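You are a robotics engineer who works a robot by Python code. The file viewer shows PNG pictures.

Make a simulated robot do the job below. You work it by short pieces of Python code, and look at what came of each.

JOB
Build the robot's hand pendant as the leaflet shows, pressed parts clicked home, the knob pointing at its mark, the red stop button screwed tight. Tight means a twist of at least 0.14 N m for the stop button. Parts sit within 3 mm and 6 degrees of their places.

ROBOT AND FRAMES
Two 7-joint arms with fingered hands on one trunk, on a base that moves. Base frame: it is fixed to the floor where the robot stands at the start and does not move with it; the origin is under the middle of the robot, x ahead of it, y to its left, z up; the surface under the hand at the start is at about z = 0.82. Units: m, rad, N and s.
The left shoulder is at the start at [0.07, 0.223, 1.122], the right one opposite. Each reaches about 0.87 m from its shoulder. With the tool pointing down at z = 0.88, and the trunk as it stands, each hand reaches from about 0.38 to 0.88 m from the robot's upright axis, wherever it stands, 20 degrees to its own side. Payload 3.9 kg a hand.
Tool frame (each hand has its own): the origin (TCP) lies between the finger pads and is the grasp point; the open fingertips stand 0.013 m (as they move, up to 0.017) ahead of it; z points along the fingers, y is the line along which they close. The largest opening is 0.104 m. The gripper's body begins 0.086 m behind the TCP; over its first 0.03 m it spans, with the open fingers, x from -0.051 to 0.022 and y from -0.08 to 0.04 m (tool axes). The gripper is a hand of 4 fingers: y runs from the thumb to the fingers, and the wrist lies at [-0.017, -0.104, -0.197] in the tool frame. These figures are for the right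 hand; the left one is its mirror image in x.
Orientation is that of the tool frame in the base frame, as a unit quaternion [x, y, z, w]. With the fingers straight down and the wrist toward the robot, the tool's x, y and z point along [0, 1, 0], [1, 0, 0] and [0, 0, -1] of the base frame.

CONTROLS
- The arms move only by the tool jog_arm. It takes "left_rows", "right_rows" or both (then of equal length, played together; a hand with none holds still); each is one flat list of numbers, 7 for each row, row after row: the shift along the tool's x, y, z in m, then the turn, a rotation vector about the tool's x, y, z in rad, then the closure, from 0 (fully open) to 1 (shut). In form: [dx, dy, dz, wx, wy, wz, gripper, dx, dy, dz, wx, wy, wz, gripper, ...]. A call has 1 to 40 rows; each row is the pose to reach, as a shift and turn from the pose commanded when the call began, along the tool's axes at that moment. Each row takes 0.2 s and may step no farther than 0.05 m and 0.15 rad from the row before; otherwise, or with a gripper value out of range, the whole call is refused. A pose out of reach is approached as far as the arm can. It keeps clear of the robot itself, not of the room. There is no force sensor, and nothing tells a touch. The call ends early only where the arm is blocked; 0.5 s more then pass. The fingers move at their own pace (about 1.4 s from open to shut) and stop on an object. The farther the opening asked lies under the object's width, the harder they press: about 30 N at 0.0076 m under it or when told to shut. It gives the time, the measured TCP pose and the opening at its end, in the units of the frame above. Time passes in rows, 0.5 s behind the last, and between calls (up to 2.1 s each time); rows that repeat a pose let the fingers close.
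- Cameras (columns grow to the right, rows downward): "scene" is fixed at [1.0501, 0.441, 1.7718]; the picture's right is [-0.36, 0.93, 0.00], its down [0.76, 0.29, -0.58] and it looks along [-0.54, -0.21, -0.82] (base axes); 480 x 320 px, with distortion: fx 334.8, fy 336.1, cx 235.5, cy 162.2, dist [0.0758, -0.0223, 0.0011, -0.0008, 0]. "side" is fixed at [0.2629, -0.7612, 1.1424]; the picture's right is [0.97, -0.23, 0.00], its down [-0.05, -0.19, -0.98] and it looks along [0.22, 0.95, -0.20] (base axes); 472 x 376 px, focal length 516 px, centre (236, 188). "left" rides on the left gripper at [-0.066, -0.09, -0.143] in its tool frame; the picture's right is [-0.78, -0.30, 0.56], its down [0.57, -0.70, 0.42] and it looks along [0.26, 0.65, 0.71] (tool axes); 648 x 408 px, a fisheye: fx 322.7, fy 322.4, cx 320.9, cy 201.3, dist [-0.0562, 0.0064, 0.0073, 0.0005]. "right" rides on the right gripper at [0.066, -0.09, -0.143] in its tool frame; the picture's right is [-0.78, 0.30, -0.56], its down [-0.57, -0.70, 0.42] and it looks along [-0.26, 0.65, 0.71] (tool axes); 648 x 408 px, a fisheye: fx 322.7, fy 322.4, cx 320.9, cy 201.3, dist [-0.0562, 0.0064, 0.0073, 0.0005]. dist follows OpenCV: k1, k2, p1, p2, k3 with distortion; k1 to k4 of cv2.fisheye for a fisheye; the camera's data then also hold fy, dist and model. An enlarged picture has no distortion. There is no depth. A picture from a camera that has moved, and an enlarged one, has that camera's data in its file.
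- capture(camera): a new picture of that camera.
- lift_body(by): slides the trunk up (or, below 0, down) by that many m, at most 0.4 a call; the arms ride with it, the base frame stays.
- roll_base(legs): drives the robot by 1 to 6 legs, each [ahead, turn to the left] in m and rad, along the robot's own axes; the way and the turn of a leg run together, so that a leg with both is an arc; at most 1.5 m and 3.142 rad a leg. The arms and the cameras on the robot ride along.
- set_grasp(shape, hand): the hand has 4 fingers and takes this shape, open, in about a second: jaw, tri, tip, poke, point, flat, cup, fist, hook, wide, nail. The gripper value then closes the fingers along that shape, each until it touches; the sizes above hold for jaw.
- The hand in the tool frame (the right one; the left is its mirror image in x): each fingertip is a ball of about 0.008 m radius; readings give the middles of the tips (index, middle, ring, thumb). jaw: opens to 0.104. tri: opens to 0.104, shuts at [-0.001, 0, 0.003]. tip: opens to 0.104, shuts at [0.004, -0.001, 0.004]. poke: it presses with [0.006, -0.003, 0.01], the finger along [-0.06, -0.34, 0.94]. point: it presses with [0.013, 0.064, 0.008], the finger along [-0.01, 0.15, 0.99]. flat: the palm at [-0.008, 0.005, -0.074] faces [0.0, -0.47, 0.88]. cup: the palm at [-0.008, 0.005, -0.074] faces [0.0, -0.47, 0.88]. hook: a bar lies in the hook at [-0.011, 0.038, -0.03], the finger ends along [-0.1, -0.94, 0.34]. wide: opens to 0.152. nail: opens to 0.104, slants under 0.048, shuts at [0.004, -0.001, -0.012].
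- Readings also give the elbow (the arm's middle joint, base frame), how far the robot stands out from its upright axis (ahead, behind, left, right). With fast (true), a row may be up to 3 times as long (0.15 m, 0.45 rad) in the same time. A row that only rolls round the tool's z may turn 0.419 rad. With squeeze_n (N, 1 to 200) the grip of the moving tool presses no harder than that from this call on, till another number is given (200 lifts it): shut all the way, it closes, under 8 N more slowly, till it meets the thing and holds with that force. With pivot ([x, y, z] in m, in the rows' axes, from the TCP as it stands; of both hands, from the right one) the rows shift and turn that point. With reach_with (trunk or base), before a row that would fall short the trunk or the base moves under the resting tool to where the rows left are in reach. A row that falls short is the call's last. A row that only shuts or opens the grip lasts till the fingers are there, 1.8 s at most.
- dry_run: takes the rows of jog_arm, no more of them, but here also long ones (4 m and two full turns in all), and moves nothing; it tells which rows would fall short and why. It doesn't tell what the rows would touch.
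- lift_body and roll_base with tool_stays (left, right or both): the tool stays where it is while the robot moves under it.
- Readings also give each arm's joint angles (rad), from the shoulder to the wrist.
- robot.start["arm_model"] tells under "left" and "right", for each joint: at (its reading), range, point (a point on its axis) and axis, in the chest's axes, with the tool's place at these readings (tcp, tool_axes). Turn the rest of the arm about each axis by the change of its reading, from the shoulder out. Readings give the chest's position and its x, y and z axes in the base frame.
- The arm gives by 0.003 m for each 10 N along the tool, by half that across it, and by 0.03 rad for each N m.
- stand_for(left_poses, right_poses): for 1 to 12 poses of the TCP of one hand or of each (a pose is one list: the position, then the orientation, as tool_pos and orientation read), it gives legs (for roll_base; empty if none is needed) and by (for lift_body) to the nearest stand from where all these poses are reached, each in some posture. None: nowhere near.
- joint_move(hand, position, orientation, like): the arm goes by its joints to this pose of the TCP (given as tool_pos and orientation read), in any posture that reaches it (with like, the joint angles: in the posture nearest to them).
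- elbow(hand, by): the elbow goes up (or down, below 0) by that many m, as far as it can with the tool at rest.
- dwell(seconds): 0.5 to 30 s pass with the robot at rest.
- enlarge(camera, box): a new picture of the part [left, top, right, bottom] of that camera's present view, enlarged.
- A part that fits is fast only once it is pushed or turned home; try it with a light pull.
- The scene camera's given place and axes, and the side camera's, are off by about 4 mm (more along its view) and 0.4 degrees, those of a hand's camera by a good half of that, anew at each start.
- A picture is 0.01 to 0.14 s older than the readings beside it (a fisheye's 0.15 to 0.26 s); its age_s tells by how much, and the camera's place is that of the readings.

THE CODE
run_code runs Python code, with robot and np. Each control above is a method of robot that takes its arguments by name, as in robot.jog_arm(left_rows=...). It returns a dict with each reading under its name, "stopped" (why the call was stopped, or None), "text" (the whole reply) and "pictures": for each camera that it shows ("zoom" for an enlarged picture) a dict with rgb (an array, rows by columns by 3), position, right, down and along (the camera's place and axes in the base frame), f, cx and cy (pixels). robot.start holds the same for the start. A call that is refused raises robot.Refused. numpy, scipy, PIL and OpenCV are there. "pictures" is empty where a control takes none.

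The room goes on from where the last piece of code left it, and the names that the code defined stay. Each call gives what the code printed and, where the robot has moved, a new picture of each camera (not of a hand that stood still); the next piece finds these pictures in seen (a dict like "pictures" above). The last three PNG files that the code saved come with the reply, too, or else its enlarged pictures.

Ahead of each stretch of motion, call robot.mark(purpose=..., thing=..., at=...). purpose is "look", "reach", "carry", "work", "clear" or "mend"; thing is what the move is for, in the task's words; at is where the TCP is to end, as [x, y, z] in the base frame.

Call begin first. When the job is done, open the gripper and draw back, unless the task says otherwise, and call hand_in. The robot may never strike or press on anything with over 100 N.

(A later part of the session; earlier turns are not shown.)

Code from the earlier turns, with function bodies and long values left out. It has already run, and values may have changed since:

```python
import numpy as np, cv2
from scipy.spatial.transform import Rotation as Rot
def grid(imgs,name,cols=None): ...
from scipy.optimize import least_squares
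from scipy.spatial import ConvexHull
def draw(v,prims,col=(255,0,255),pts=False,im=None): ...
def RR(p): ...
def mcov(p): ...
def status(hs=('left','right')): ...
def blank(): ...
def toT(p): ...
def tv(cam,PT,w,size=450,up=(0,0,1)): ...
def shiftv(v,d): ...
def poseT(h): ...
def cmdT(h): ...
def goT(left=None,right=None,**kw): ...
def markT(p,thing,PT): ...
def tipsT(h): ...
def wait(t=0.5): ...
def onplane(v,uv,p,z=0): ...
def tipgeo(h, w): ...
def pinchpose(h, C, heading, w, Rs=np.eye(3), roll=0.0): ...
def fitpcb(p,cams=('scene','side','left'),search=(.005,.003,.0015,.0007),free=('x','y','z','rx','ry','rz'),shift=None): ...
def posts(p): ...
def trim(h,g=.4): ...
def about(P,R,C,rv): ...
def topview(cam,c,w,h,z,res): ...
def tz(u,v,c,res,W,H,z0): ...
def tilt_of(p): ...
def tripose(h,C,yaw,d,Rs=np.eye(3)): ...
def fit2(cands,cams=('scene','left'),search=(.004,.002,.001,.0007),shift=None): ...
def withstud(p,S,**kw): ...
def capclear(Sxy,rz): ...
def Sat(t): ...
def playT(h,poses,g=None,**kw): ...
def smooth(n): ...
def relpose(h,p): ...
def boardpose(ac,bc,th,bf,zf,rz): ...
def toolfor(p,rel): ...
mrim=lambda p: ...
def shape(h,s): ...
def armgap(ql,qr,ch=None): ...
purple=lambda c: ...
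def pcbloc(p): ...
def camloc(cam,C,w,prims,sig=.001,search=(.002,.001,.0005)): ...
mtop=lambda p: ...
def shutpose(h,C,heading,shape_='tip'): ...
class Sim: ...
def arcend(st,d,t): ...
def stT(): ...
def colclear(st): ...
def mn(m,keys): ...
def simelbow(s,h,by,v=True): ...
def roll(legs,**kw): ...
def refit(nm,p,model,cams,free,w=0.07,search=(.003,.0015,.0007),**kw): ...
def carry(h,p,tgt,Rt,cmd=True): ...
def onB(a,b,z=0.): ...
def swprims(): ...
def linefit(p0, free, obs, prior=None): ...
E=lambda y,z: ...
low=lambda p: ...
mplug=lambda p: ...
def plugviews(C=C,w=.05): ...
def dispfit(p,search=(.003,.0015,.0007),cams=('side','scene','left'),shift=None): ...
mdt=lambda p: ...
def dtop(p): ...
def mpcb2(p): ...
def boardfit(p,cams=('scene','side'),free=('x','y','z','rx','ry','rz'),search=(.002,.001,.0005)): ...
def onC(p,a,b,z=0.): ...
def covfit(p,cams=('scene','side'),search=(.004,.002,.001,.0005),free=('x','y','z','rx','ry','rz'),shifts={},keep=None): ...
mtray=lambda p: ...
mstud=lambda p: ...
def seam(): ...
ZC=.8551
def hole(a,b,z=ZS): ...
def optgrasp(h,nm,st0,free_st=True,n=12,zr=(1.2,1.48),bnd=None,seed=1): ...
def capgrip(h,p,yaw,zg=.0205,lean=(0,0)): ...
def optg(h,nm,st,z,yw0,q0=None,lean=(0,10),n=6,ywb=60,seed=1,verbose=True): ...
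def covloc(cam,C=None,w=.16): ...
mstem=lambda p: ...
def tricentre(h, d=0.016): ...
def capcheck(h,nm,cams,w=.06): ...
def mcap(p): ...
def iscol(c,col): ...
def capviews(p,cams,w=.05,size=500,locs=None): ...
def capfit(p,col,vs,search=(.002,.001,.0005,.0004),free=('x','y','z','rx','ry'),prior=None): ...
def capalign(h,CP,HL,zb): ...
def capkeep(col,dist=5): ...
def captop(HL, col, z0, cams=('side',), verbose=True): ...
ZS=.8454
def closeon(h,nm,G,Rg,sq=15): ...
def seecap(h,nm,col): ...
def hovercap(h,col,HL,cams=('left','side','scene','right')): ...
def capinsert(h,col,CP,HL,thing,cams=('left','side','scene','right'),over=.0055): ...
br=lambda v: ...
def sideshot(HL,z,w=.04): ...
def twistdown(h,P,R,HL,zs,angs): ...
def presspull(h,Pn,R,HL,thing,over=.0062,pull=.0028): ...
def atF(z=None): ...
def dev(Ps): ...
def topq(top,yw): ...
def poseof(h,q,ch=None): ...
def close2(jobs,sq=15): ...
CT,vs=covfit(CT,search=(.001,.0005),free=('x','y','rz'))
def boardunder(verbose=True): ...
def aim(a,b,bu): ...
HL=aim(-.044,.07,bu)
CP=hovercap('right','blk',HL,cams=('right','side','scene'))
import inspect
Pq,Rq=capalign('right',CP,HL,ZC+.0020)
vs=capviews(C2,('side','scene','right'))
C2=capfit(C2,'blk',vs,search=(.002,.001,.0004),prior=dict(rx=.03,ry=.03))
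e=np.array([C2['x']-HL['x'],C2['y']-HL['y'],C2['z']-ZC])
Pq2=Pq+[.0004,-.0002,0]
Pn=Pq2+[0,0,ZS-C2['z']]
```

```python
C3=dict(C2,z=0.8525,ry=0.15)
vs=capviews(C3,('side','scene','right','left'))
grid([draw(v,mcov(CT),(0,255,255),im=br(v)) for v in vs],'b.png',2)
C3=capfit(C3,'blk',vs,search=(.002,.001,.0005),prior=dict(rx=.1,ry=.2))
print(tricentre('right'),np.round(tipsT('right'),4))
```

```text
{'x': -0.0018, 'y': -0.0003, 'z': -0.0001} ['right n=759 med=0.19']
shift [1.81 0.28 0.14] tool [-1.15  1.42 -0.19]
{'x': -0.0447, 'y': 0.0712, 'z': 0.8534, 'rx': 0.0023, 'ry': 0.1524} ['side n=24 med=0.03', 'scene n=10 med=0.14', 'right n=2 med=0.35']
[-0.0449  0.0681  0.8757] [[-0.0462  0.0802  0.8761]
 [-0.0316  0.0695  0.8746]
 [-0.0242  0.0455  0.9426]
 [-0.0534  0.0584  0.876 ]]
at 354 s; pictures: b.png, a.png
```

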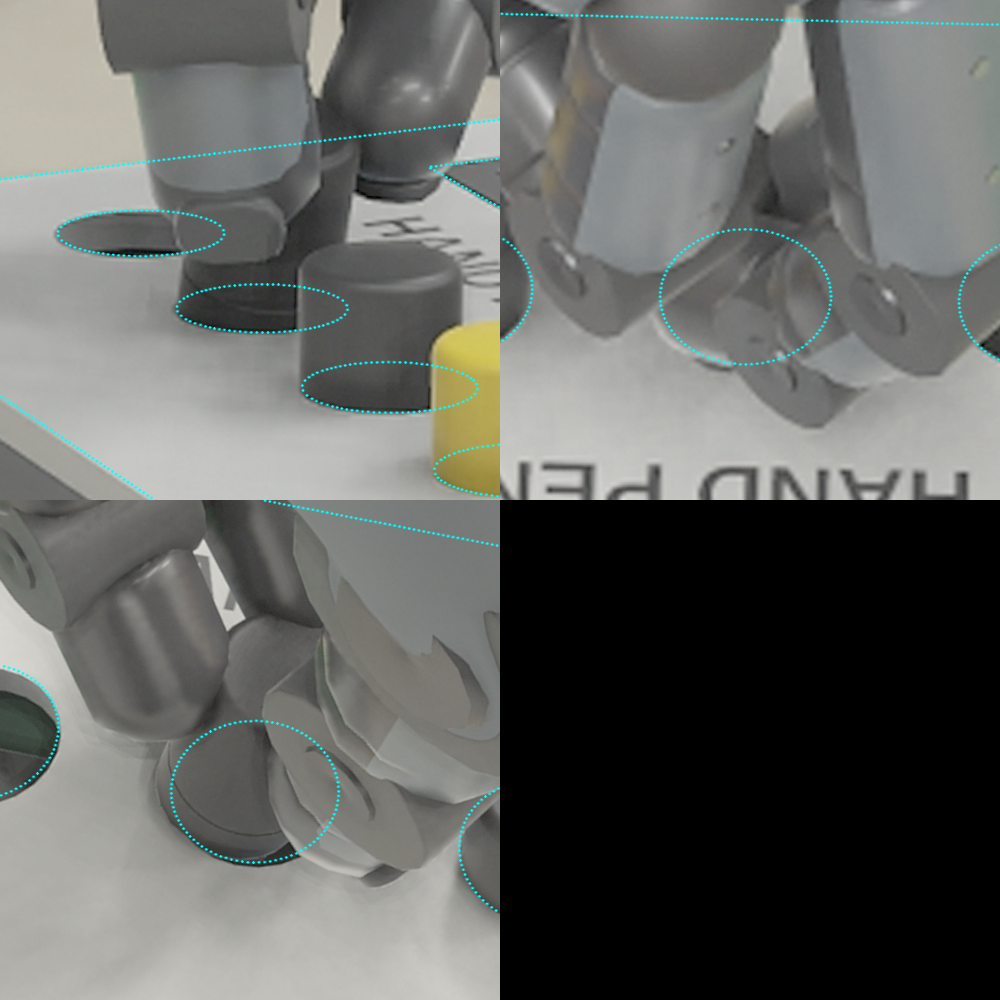

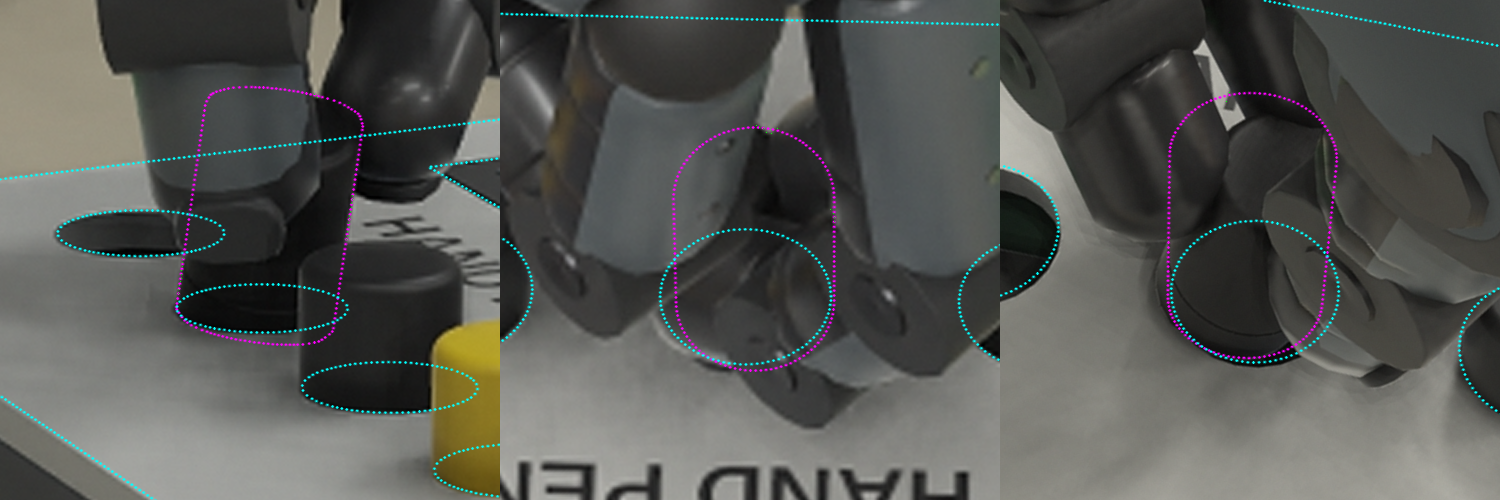

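```python
sh=covloc('right')
C=(HL['x'],HL['y'],ZC+.006)
v1=shiftv(tv('right',C,.036,750),sh); v2=tv('side',C,.036,750)
grid([draw(v,mcov(CT),(0,255,255),im=br(v)) for v in (v1,v2)],'a.png',2)
print(v1.keys())
```

```text
{'x': -0.0017, 'y': -0.0001, 'z': 0.0004} ['right n=984 med=0.21']
shift [ 1.73  0.11 -0.37] tool [-1.21  1.24  0.32]
dict_keys(['position', 'right', 'down', 'along', 'f', 'cx', 'cy', 'rgb', 'cam', 'raw', 'aim'])
at 354 s; pictures: a.png
```

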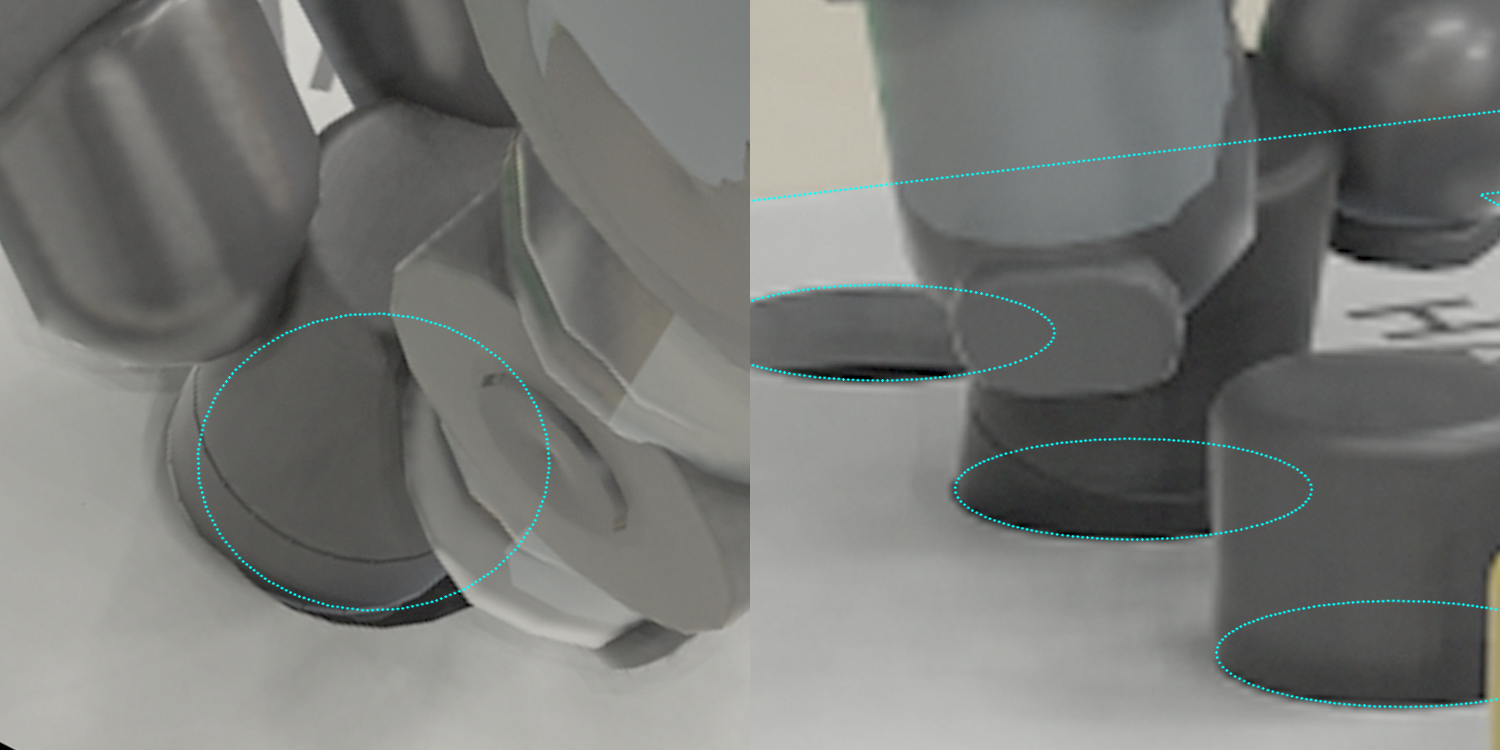

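```python
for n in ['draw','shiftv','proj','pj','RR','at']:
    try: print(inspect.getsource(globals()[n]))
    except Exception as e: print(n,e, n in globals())
print(v1['position'],v1['right'],v1['along'],v2['position'],v2['right'])
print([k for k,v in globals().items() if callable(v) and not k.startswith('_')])
blank()
```

```text
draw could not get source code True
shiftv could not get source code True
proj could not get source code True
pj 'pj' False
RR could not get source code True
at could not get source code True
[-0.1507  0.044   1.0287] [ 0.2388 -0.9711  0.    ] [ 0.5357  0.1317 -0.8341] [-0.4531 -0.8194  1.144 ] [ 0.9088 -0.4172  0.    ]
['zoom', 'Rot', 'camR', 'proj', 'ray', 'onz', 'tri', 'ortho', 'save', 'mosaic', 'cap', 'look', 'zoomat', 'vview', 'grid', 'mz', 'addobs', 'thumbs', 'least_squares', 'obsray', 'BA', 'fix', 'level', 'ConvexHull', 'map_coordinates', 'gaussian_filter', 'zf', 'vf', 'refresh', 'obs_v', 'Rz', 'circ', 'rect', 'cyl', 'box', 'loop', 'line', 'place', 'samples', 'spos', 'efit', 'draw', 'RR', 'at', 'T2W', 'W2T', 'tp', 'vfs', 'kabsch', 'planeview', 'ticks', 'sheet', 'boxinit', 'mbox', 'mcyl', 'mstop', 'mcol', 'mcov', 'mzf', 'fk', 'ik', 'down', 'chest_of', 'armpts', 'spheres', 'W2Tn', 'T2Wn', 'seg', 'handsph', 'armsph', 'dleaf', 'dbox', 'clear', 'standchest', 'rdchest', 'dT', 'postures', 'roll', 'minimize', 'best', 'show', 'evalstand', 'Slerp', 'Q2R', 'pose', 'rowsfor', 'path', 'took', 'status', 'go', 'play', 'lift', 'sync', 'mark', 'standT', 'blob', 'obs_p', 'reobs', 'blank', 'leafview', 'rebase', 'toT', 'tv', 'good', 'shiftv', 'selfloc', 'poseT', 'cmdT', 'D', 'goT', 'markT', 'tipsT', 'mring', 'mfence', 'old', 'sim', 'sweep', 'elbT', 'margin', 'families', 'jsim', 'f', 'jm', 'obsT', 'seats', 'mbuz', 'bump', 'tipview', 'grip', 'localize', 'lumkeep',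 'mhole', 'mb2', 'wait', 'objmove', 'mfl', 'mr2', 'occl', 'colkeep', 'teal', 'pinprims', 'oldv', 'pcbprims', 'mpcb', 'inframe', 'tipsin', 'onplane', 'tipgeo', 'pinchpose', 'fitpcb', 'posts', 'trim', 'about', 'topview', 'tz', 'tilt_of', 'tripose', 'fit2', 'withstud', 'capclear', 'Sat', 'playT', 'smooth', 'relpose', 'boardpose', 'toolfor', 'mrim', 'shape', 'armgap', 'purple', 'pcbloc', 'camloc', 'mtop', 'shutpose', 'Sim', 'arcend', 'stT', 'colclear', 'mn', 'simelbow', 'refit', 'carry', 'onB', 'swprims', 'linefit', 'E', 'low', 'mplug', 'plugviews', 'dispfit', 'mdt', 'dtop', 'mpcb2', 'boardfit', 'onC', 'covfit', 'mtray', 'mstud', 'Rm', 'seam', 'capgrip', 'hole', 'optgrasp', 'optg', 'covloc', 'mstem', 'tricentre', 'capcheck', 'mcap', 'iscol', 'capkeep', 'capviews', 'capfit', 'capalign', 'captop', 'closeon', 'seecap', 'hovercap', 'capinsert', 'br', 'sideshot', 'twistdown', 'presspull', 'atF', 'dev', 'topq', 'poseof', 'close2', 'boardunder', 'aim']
at 354 s; pictures: a.png
```

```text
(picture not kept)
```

```python
def pj(v,P):
    d=np.atleast_2d(P)-np.array(v['position']); z=d@np.array(v['along'])
    return np.c_[v['f']*(d@np.array(v['right']))/z+v['cx'],v['f']*(d@np.array(v['down']))/z+v['cy']]
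def ringP(p,r,z,n=240):
    t=np.linspace(0,2*np.pi,n); return np.array([p['x'],p['y'],p['z']])+np.c_[r*np.cos(t),r*np.sin(t),np.full(n,z)]@RR(p).T
def dpoly(Q,x):
    A,B=Q[:-1],Q[1:]; t=np.clip(((x-A)*(B-A)).sum(1)/np.maximum(((B-A)**2).sum(1),1e-12),0,1); return np.linalg.norm(A+t[:,None]*(B-A)-x,axis=1).min()
def hullpx(v,p):
    Q=pj(v,np.vstack([ringP(p,.00795,0.0002,60),ringP(p,.00795,.022,60),ringP(p,.0072,.023,60)])); H=ConvexHull(Q); Q=Q[H.vertices]; return np.vstack([Q,Q[:1]])
# hole near edge in right view to refine camera shift
print(pj(v1,[[HL['x'],HL['y'],ZC]]), pj(v2,[[HL['x'],HL['y'],ZC]]))
v1b=dict(v1,cy=v1['cy']+15,cx=v1['cx']-3)
O=[(v1b,'bot',[(168,450),(172,480),(182,512),(225,560),(290,600),(330,613),(380,612)]),
   (v1b,'seam',[(196,370),(200,430),(230,495),(300,545),(370,561),(435,552)]),
   (v1b,'hull',[(325,130),(380,100),(440,108)]),
   (v2,'hull',[(968-750,400),(960-750,470),(1333-750,170),(1311-750,345)]),
   (v2,'seam',[(972-750,410),(1030-750,467),(1100-750,495),(1160-750,500),(1205-750,496)]),
   (v2,'top',[(1262-750,192),(1325-750,152)])]
def res(x):
    p=dict(x=x[0],y=x[1],z=x[2],rx=x[3],ry=x[4],rz=0); out=[]
    for v,k,pts in O:
        Q=hullpx(v,p) if k=='hull' else pj(v,ringP(p,*{'bot':(.00795,0),'seam':(.00795,x[5]),'top':(.0076,.0226)}[k]))
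        out+=[dpoly(Q,np.array(q,float))/20.8 for q in pts]
    return np.array(out)
s=least_squares(res,[-.0447,.0712,.8534,0.0,.15,.004],x_scale=[.001,.001,.001,.05,.05,.001],diff_step=None,loss='soft_l1',f_scale=.3)
print(np.round(s.x,4),np.round(res(s.x),2))
C3=dict(x=s.x[0],y=s.x[1],z=s.x[2],rx=s.x[3],ry=s.x[4],rz=0)
grid([draw(v,mcov(CT),(0,255,255),im=draw(v,mcap(C3),im=br(v))) for v in (v1b,v2)],'a.png',2)
print('hole',hole(-.044,.07,ZS))
```

```text
[[368.7459 467.5877]] [[375.    494.891]]
[-0.0434  0.0729  0.8538  0.3006 -0.0183  0.0055] [0.09 0.1  0.04 0.3  0.22 0.02 0.16 0.03 0.11 0.01 0.2  0.24 0.09 0.22 0.26 0.39 0.23 0.2  0.18 0.12 0.2  0.04 0.14 0.05 0.02 0.31 0.04]
hole {'x': np.float64(-0.04420483928192086), 'y': np.float64(0.07023875931168629), 'z': 0.8454}
at 354 s; pictures: a.png
```

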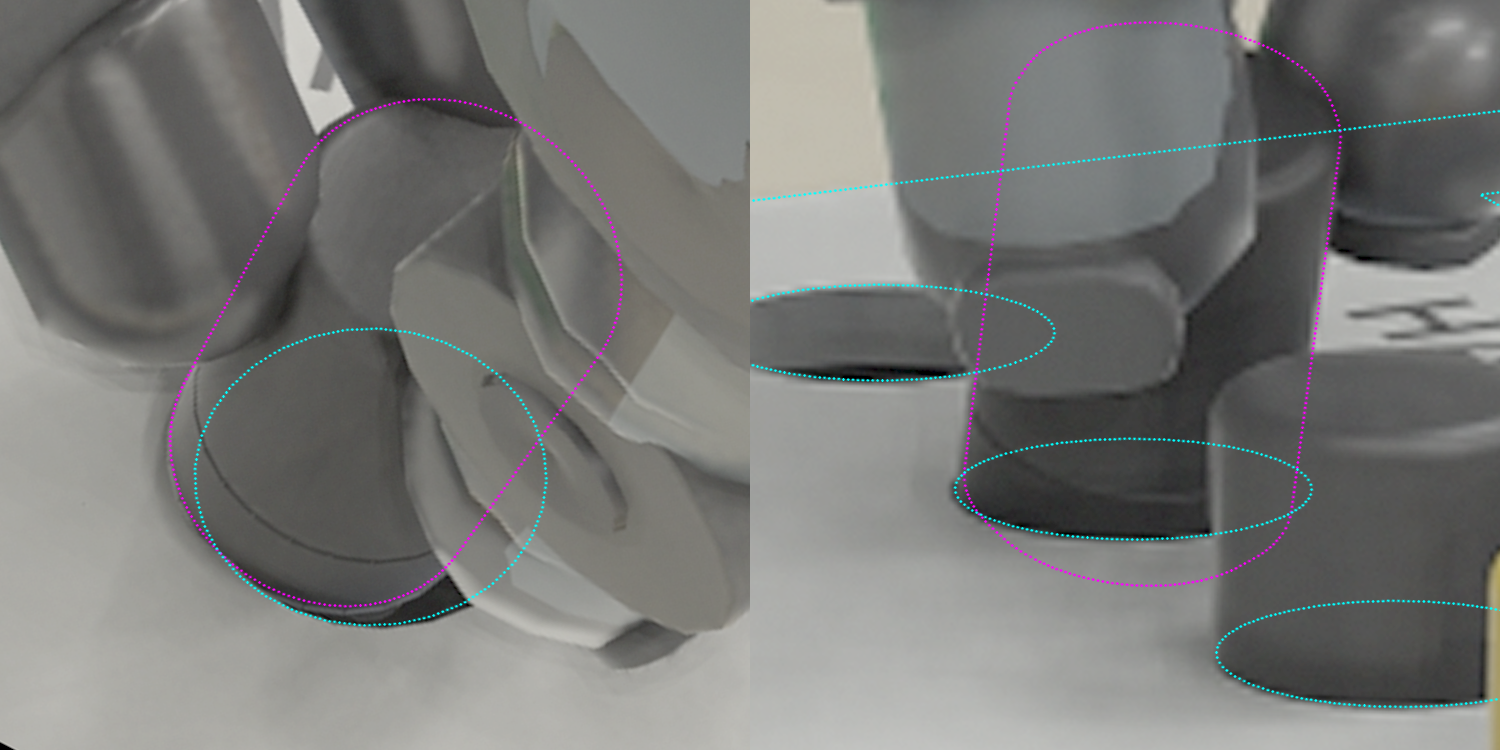

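```python
Pm,Rm_=poseT('right'); P0,R0=cmdT('right')
markT('mend','black cap',Pm+[0,0,.005])
playT('right',[(Pm+[-.0008,0,-.001],R0),(Pm+[-.0005,-.0005,.003],R0),(Pm+[-.0003,-.001,.005],R0)],g=[1.]*3,quiet=True); wait()
status(('right',))
sh=covloc('right')
C=(HL['x'],HL['y'],ZC+.009)
v1=shiftv(tv('right',C,.04,750),sh); v2=tv('side',C,.04,750); v3=tv('scene',C,.04,750)
C4=dict(C3,z=C3['z']+.005,y=C3['y']-.001)
grid([draw(v,mcov(CT),(0,255,255),im=draw(v,mcap(C4),im=br(v))) for v in (v1,v2,v3)],'a.png',2)
```

```text
right T [-0.0451  0.0683  0.8827] err mm [ 0.6 -0.8 -1.4] mrad [-1.  3. -7.] gap 0.0049 q [-0.054, 0.234, -1.052, 1.908, -0.049, -1.056, 0.25] {'leaf': 0.154, 'wall': 0.465, 'fence': 0.233, 'table': 0.169, 'body': 0.052} chest z 1.3527
{'x': -0.0009, 'y': -0.0003, 'z': 0.0016} ['right n=971 med=0.04']
shift [ 0.95  0.34 -1.61] tool [-0.52  0.92  1.58]
at 355 s; pictures: scene, right, side, a.png
```

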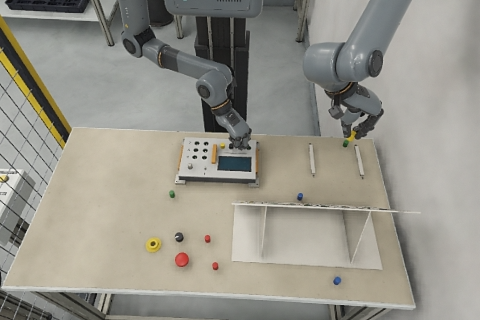

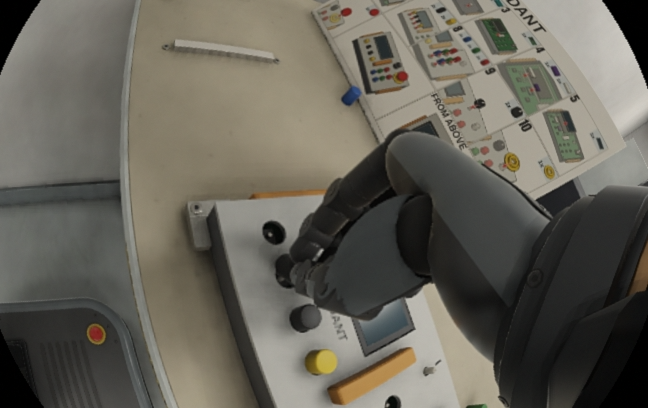

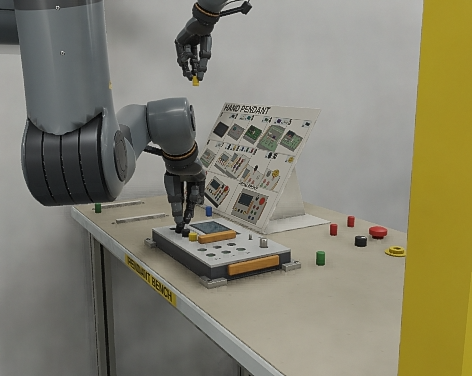

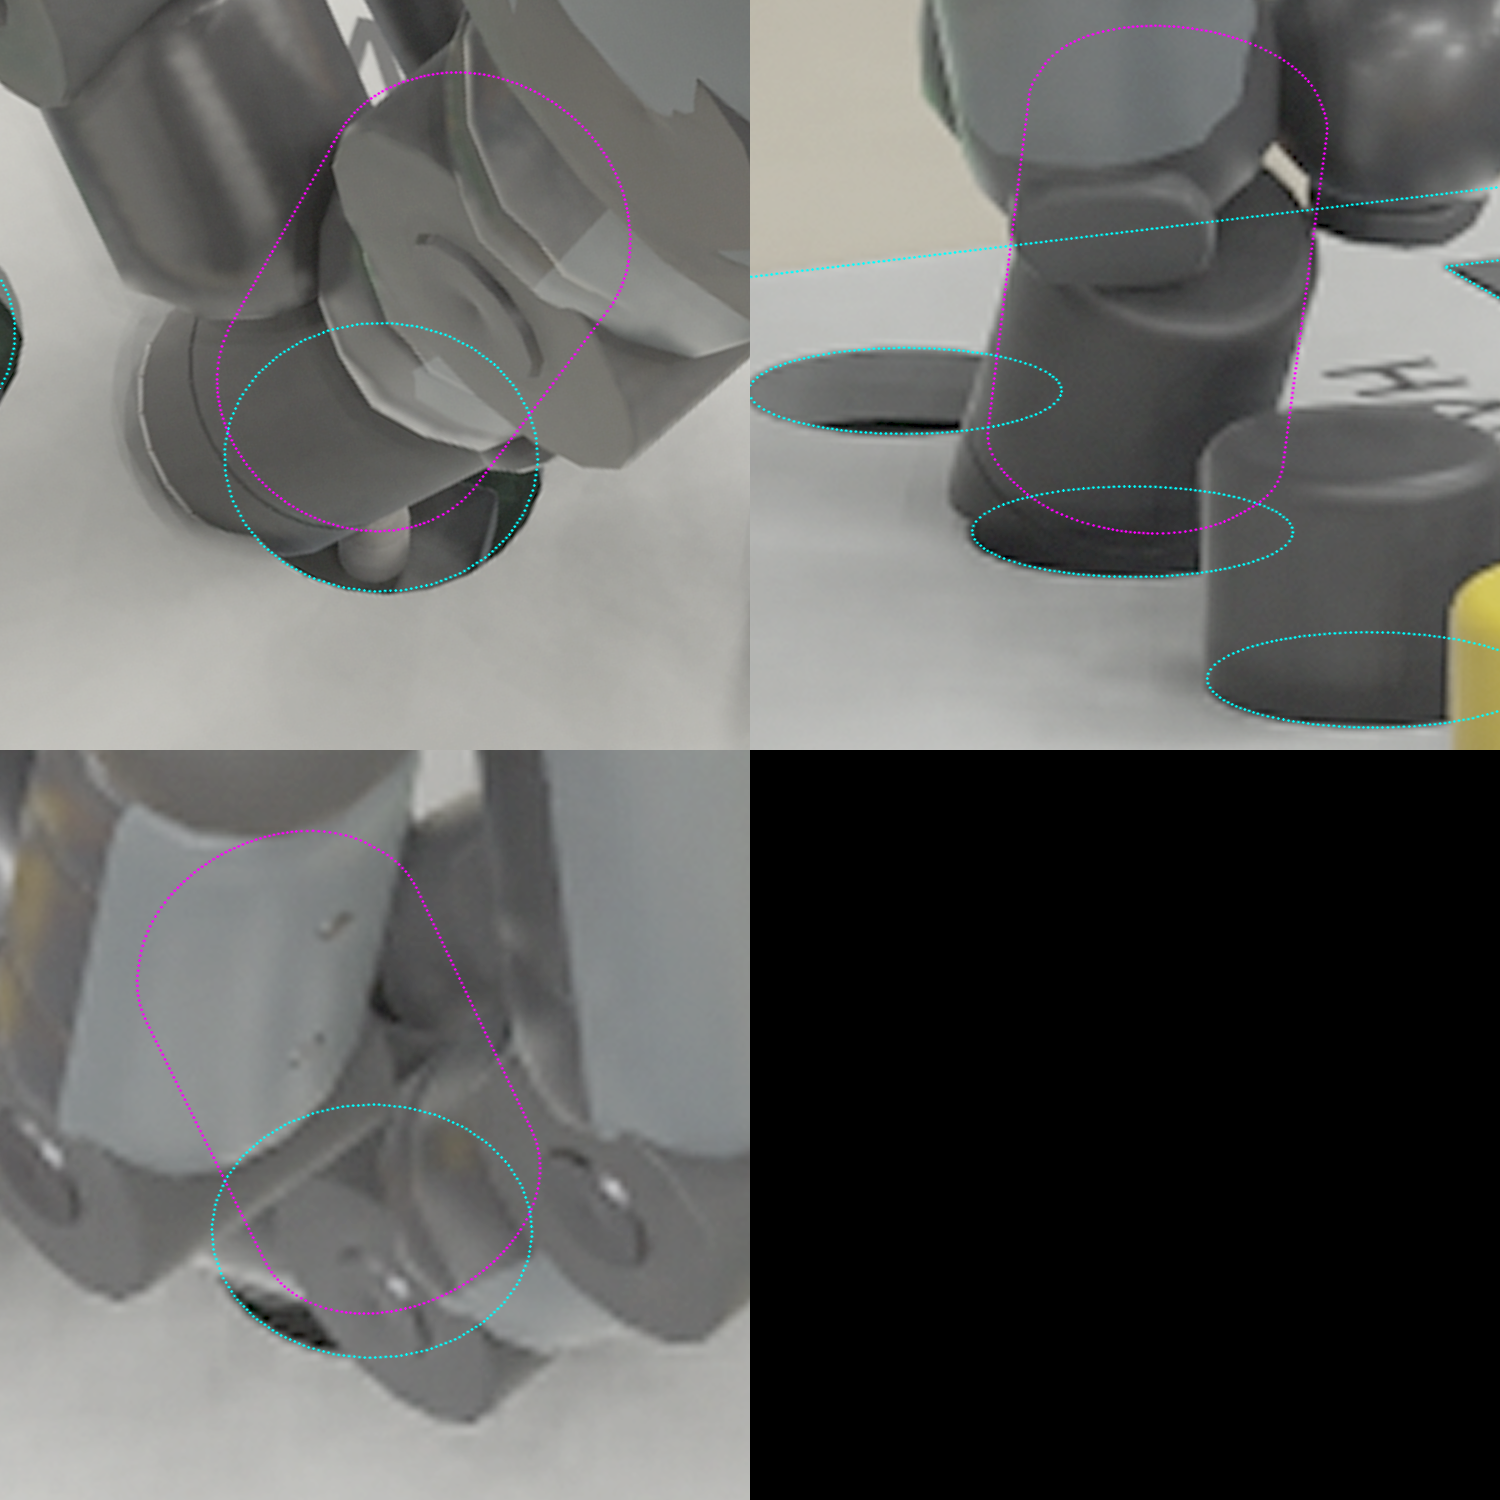

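```python
def manfit(O,x0,ppm):
    def res(x):
        p=dict(x=x[0],y=x[1],z=x[2],rx=x[3],ry=x[4],rz=0); out=[]
        for v,k,pts in O:
            Q=hullpx(v,p) if k=='hull' else pj(v,ringP(p,*{'bot':(.00795,0),'seam':(.00795,x[5]),'top':(.0076,.0226)}[k]))
            out+=[dpoly(Q,np.array(q,float))/ppm for q in pts]
        return np.array(out+[(x[5]-.0045)/.002])
    s=least_squares(res,x0,x_scale=[.001,.001,.001,.05,.05,.001],loss='soft_l1',f_scale=.3)
    print(np.round(s.x,4),np.round(res(s.x),2)); return dict(x=s.x[0],y=s.x[1],z=s.x[2],rx=s.x[3],ry=s.x[4],rz=0)
O=[(v1,'bot',[(160,328),(142,372),(145,430),(163,487),(200,527),(290,555)]),
   (v1,'seam',[(196,322),(192,380),(212,450),(262,508),(330,528)]),
   (v1,'hull',[(400,508),(470,465)]),
   (v2,'hull',[(950-750,490),(975-750,405),(1005-750,300),(1316-750,260),(1282-750,400),(1270-750,170),(1300-750,200)]),
   (v2,'top',[(1100-750,303),(1180-750,330),(1250-750,322),(1300-750,275)])]
C4=manfit(O,[-.044,.078,.856,.65,0,.0045],18.7)
ax=RR(C4)[:,2]; print('axis',ax,np.degrees(np.arccos(ax[2])))
Cb=np.array([C4['x'],C4['y'],C4['z']]); print('top centre',Cb+.023*ax)
print('tips',np.round(tipsT('right'),4)); print('tips in cap',np.round((tipsT('right')-Cb)@RR(C4)*1e3,1))
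v4=tv('left',C,.05,750); print(v4.get('bad'))
grid([draw(v,mcov(CT),(0,255,255),im=draw(v,mcap(C4),im=br(v))) for v in (v1,v2)],'a.png',2)
```

```text
[-0.043   0.077   0.8544  0.5466 -0.0573  0.0058] [0.02 0.03 0.15 0.13 0.08 0.14 0.12 0.25 0.08 0.12 0.07 0.11 0.33 0.32 0.   0.27 0.04 0.01 0.2  0.05 0.11 0.06 0.09 0.25 0.65]
axis [-0.0545 -0.5195  0.8528] 31.487900724417987
top centre [-0.0442  0.0651  0.874 ]
tips [[-0.0459  0.0781  0.8796]
 [-0.0322  0.0659  0.8807]
 [-0.0244  0.0437  0.9434]
 [-0.0501  0.0625  0.8821]]
tips in cap [[-1.6 14.1 21.1]
 [12.3  4.  27.6]
 [23.9 17.5 92.3]
 [-5.4  2.1 31.6]]
True
at 355 s; pictures: a.png
```

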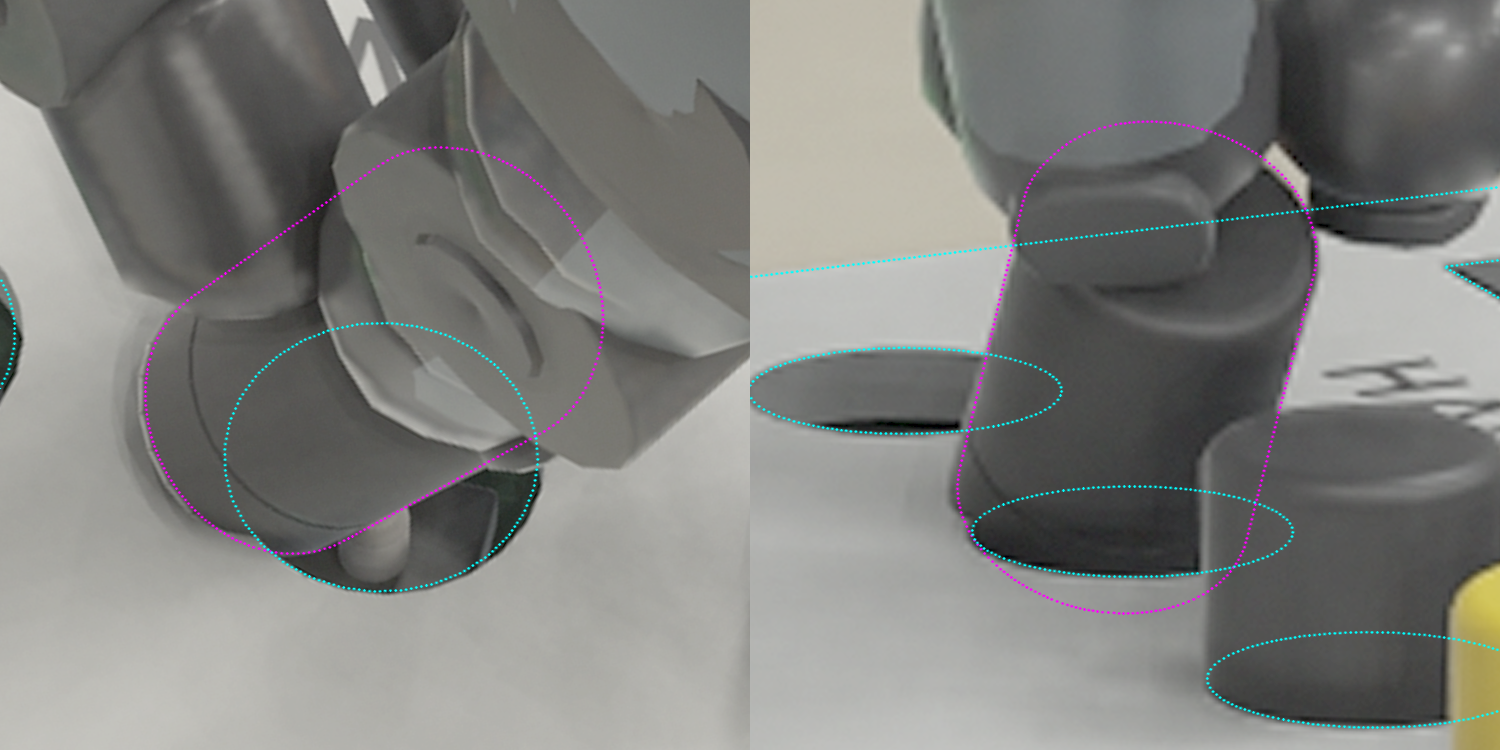

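```python
Pm,Rm_=poseT('right'); P0,R0=cmdT('right'); Cb=np.array([C4['x'],C4['y'],C4['z']])
def upright(f,yb,pre=0.0008,th0=0.5466,ye=.0781,ang=None):
    th=th0*(1-f); ang=th0*f if ang is None else ang
    zb=ZC+(yb-ye)*np.tan(th)-pre
    dR=Rot.from_rotvec([-ang,0.057*f,0]).as_matrix()
    return np.array([-.0436,yb,zb])+dR@(Pm-Cb),dR@R0
for f,yb in((0,.077),(.25,.0783),(.5,.080),(.75,.082),(1,.084)):
    P,R=upright(f,yb); print(f,np.round(P,4))
import io,contextlib
r=goT(right=[(*upright(f,yb),None,.005) for f,yb in((.25,.0783),(.5,.080),(.75,.082),(1,.084))],dry=True)
print(r if not isinstance(r,dict) else r.get('text'))
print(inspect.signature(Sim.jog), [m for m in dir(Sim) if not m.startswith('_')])
s=Sim()
for f,yb in((.25,.0783),(.5,.080),(.75,.082),(1,.084)):
    print(s.jog('right',[upright(f,yb)],True), np.round(s.q['right'],2))
blank()
```

```text
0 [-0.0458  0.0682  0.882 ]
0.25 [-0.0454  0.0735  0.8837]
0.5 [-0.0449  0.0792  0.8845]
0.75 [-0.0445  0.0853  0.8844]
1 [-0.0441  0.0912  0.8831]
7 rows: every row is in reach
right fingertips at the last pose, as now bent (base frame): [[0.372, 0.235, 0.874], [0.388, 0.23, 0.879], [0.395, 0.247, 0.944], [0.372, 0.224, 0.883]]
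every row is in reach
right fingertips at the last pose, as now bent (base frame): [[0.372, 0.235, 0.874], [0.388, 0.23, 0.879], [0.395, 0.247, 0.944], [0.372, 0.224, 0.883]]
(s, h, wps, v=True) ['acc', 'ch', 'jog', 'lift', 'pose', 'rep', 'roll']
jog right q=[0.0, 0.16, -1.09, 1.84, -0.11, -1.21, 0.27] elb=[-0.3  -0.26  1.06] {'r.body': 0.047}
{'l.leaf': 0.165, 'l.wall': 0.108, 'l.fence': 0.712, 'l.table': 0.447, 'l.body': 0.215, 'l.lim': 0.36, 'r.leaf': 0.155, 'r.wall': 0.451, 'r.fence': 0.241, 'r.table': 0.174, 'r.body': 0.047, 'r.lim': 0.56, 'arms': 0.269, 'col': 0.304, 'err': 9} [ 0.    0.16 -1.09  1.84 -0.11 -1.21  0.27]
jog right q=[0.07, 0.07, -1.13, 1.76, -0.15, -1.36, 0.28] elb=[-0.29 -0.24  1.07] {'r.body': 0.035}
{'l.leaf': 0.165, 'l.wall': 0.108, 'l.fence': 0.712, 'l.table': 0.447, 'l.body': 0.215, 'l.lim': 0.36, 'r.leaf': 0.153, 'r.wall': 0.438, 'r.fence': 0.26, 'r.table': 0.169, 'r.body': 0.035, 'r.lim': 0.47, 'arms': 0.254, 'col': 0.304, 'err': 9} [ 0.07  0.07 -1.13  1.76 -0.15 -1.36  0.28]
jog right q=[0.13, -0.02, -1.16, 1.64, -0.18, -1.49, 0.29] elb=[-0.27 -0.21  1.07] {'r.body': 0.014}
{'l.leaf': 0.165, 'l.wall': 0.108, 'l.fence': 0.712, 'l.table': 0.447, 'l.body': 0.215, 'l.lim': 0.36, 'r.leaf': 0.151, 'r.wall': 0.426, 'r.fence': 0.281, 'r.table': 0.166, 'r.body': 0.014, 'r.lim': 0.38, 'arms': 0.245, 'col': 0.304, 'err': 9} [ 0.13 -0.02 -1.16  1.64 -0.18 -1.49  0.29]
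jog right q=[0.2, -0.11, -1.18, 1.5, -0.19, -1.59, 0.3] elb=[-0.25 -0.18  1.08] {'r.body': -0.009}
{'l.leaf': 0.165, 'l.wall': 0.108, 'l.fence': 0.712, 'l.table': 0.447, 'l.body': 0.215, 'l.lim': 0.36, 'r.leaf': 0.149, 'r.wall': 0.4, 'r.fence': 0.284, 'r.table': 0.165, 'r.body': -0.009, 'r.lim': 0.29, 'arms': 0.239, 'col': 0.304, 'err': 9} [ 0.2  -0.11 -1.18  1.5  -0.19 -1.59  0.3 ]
at 355 s; pictures: scene, side, a.png
```

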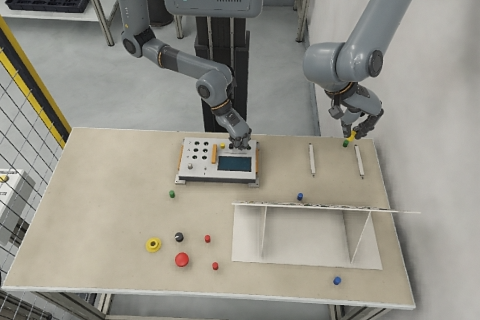

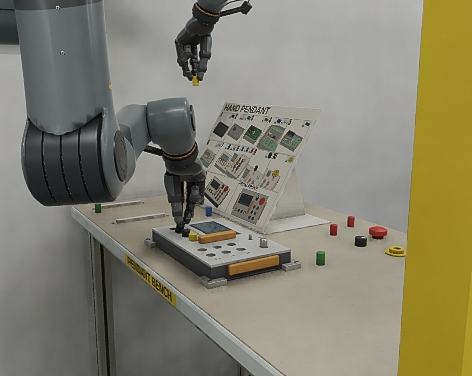

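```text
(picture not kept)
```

```python
markT('mend','black cap',upright(.5,.080)[0])
ps=[upright(f,.077+.006*f) for f in(.08,.18,.29,.4,.5)]
playT('right',ps,g=[1.]*len(ps),quiet=True); wait()
status(('right',))
def capshots(Cg,w=.044):
    sh=covloc('right'); C=(Cg['x'],Cg['y'],ZC+.009)
    v1=shiftv(tv('right',C,w,750),sh); v2=tv('side',C,w,750)
    grid([draw(v,mcov(CT),(0,255,255),im=draw(v,mcap(Cg),im=br(v))) for v in (v1,v2)],'a.png',2); return v1,v2
C5=dict(x=-.0436,y=.080,z=ZC+.0003,rx=.273,ry=-.03,rz=0)
v1,v2=capshots(C5)
print(np.round(tipsT('right'),4))
```

```text
right T [-0.043   0.0807  0.8851] err mm [1.9 1.5 0.6] mrad [-3. -1. -1.] gap 0.003 q [0.176, 0.147, -1.196, 1.778, -0.066, -1.37, 0.393] {'leaf': 0.153, 'wall': 0.439, 'fence': 0.246, 'table': 0.162, 'body': 0.049} chest z 1.3523
{'x': -0.0006, 'y': 0.0003, 'z': 0.0009} ['right n=991 med=0.04']
shift [ 0.58 -0.35 -0.9 ] tool [-0.54  0.35  0.93]
[[-0.0462  0.0871  0.8802]
 [-0.0304  0.077   0.8818]
 [-0.0216  0.0722  0.9473]
 [-0.0493  0.0743  0.8862]]
at 357 s; pictures: scene, right, side, a.png
```

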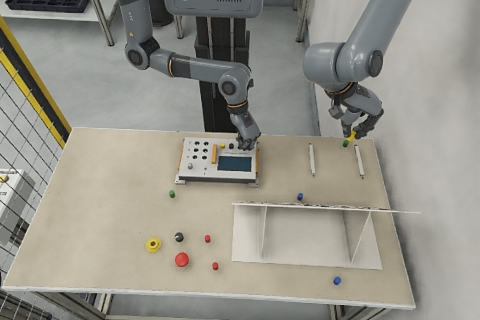

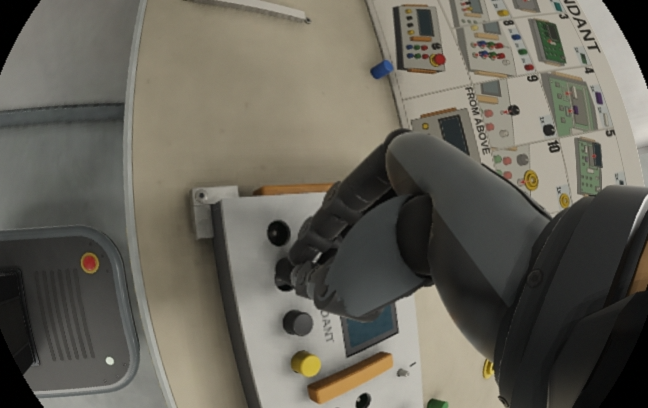

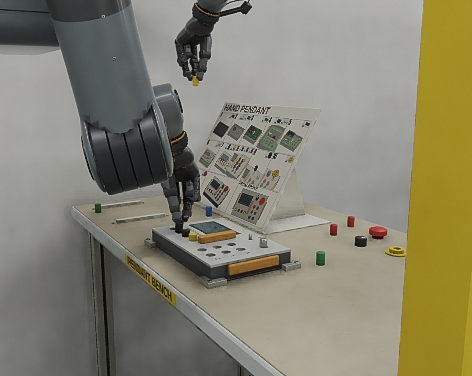

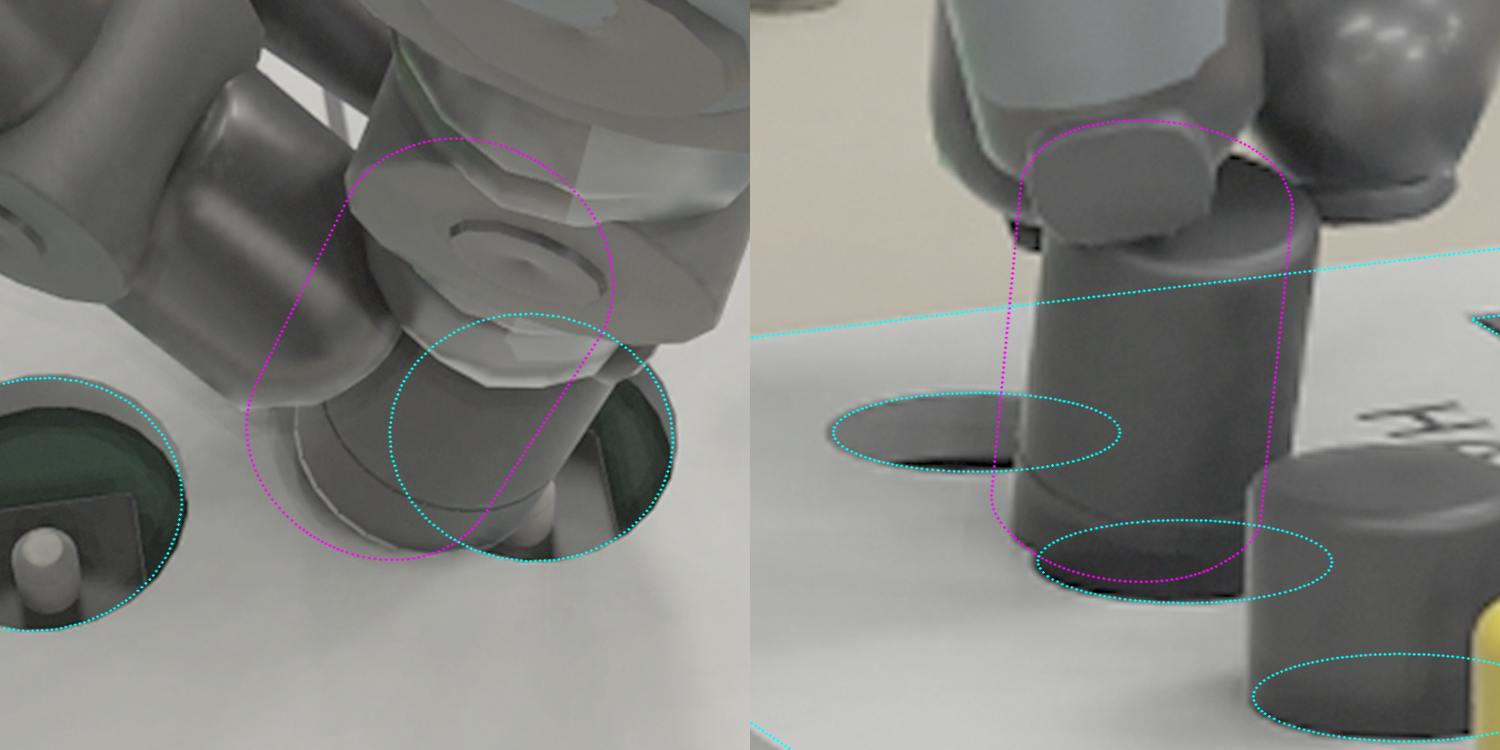

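```python
O=[(v1,'bot',[(298,412),(302,460),(325,505),(360,532),(410,549),(470,546)]),
   (v1,'seam',[(324,405),(345,452),(395,494),(460,511),(520,501),(548,483)]),
   (v1,'hull',[(565,455),(600,393)]),
   (v2,'hull',[(1014-750,510),(1028-750,380),(1040-750,270),(1318-750,240),(1294-750,430),(1250-750,160)]),
   (v2,'top',[(1150-750,262),(1220-750,270),(1290-750,250)])]
C5=manfit(O,[-.0436,.077,.855,.25,0,.0055],17.)
Cb=np.array([C5['x'],C5['y'],C5['z']]); ax=RR(C5)[:,2]; print('top centre',Cb+.023*ax); print('tips in cap',np.round((tipsT('right')-Cb)@RR(C5)*1e3,1))
grid([draw(v,mcov(CT),(0,255,255),im=draw(v,mcap(C5),im=br(v))) for v in (v1,v2)],'a.png',2)
```

```text
[-0.0433  0.0769  0.8552  0.2742 -0.0286  0.0055] [0.24 0.1  0.11 0.01 0.21 0.35 0.17 0.02 0.02 0.12 0.03 0.07 0.11 0.44 0.19 0.12 0.05 0.05 0.26 0.69 0.04 0.12 0.04 0.52]
top centre [-0.044   0.0707  0.8774]
tips in cap [[-2.2 16.6 21.3]
 [13.7  7.3 25.2]
 [24.3 20.3 89.3]
 [-5.1  5.9 30.6]]
at 357 s; pictures: a.png
```

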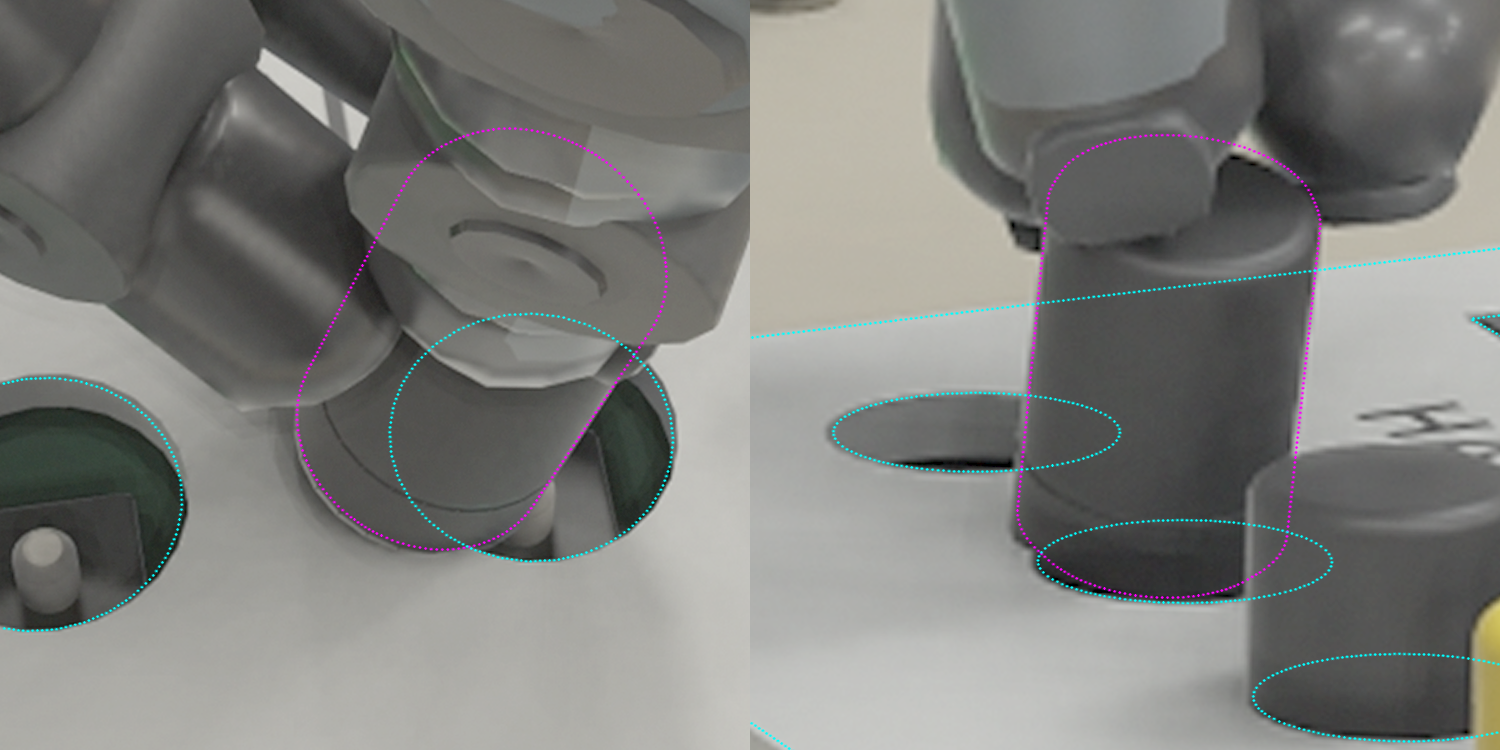

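```python
P0,R0=cmdT('right'); pv=np.array([-.0433,.0783,ZC])
def rollp(f):
    dR=Rot.from_rotvec([-.285*f,.028*f,0]).as_matrix(); return pv+dR@(P0-pv)+[0,0,-.0004*f],dR@R0
ps=[rollp(f) for f in(.18,.4,.62,.83,1.)]; print(np.round(ps[-1][0],4))
markT('mend','black cap',ps[-1][0])
playT('right',ps,g=[1.]*len(ps),quiet=True); wait()
status(('right',))
C6=dict(x=-.0433,y=.0768,z=ZC,rx=0,ry=0,rz=0)
v1,v2=capshots(C6)
print(np.round((tipsT('right')-[C6['x'],C6['y'],C6['z']])*1e3,1))
```

```text
[-0.0441  0.0874  0.8827]
right T [-0.0446  0.0869  0.8832] err mm [-0.5 -0.5  0.5] mrad [-1. -0. -1.] gap 0.003 q [0.328, -0.03, -1.265, 1.541, -0.044, -1.623, 0.415] {'leaf': 0.148, 'wall': 0.408, 'fence': 0.284, 'table': 0.162, 'body': 0.007} chest z 1.3525
{'x': -0.0015, 'y': 0.0008, 'z': 0.0006} ['right n=1076 med=0.06']
shift [ 1.5  -0.78 -0.55] tool [-1.43  0.75  0.76]
[[-4.6 14.9 21.7]
 [11.5  6.3 26.5]
 [21.9 19.2 89.6]
 [-7.5  4.3 31.1]]
at 359 s; pictures: scene, right, side, a.png
```

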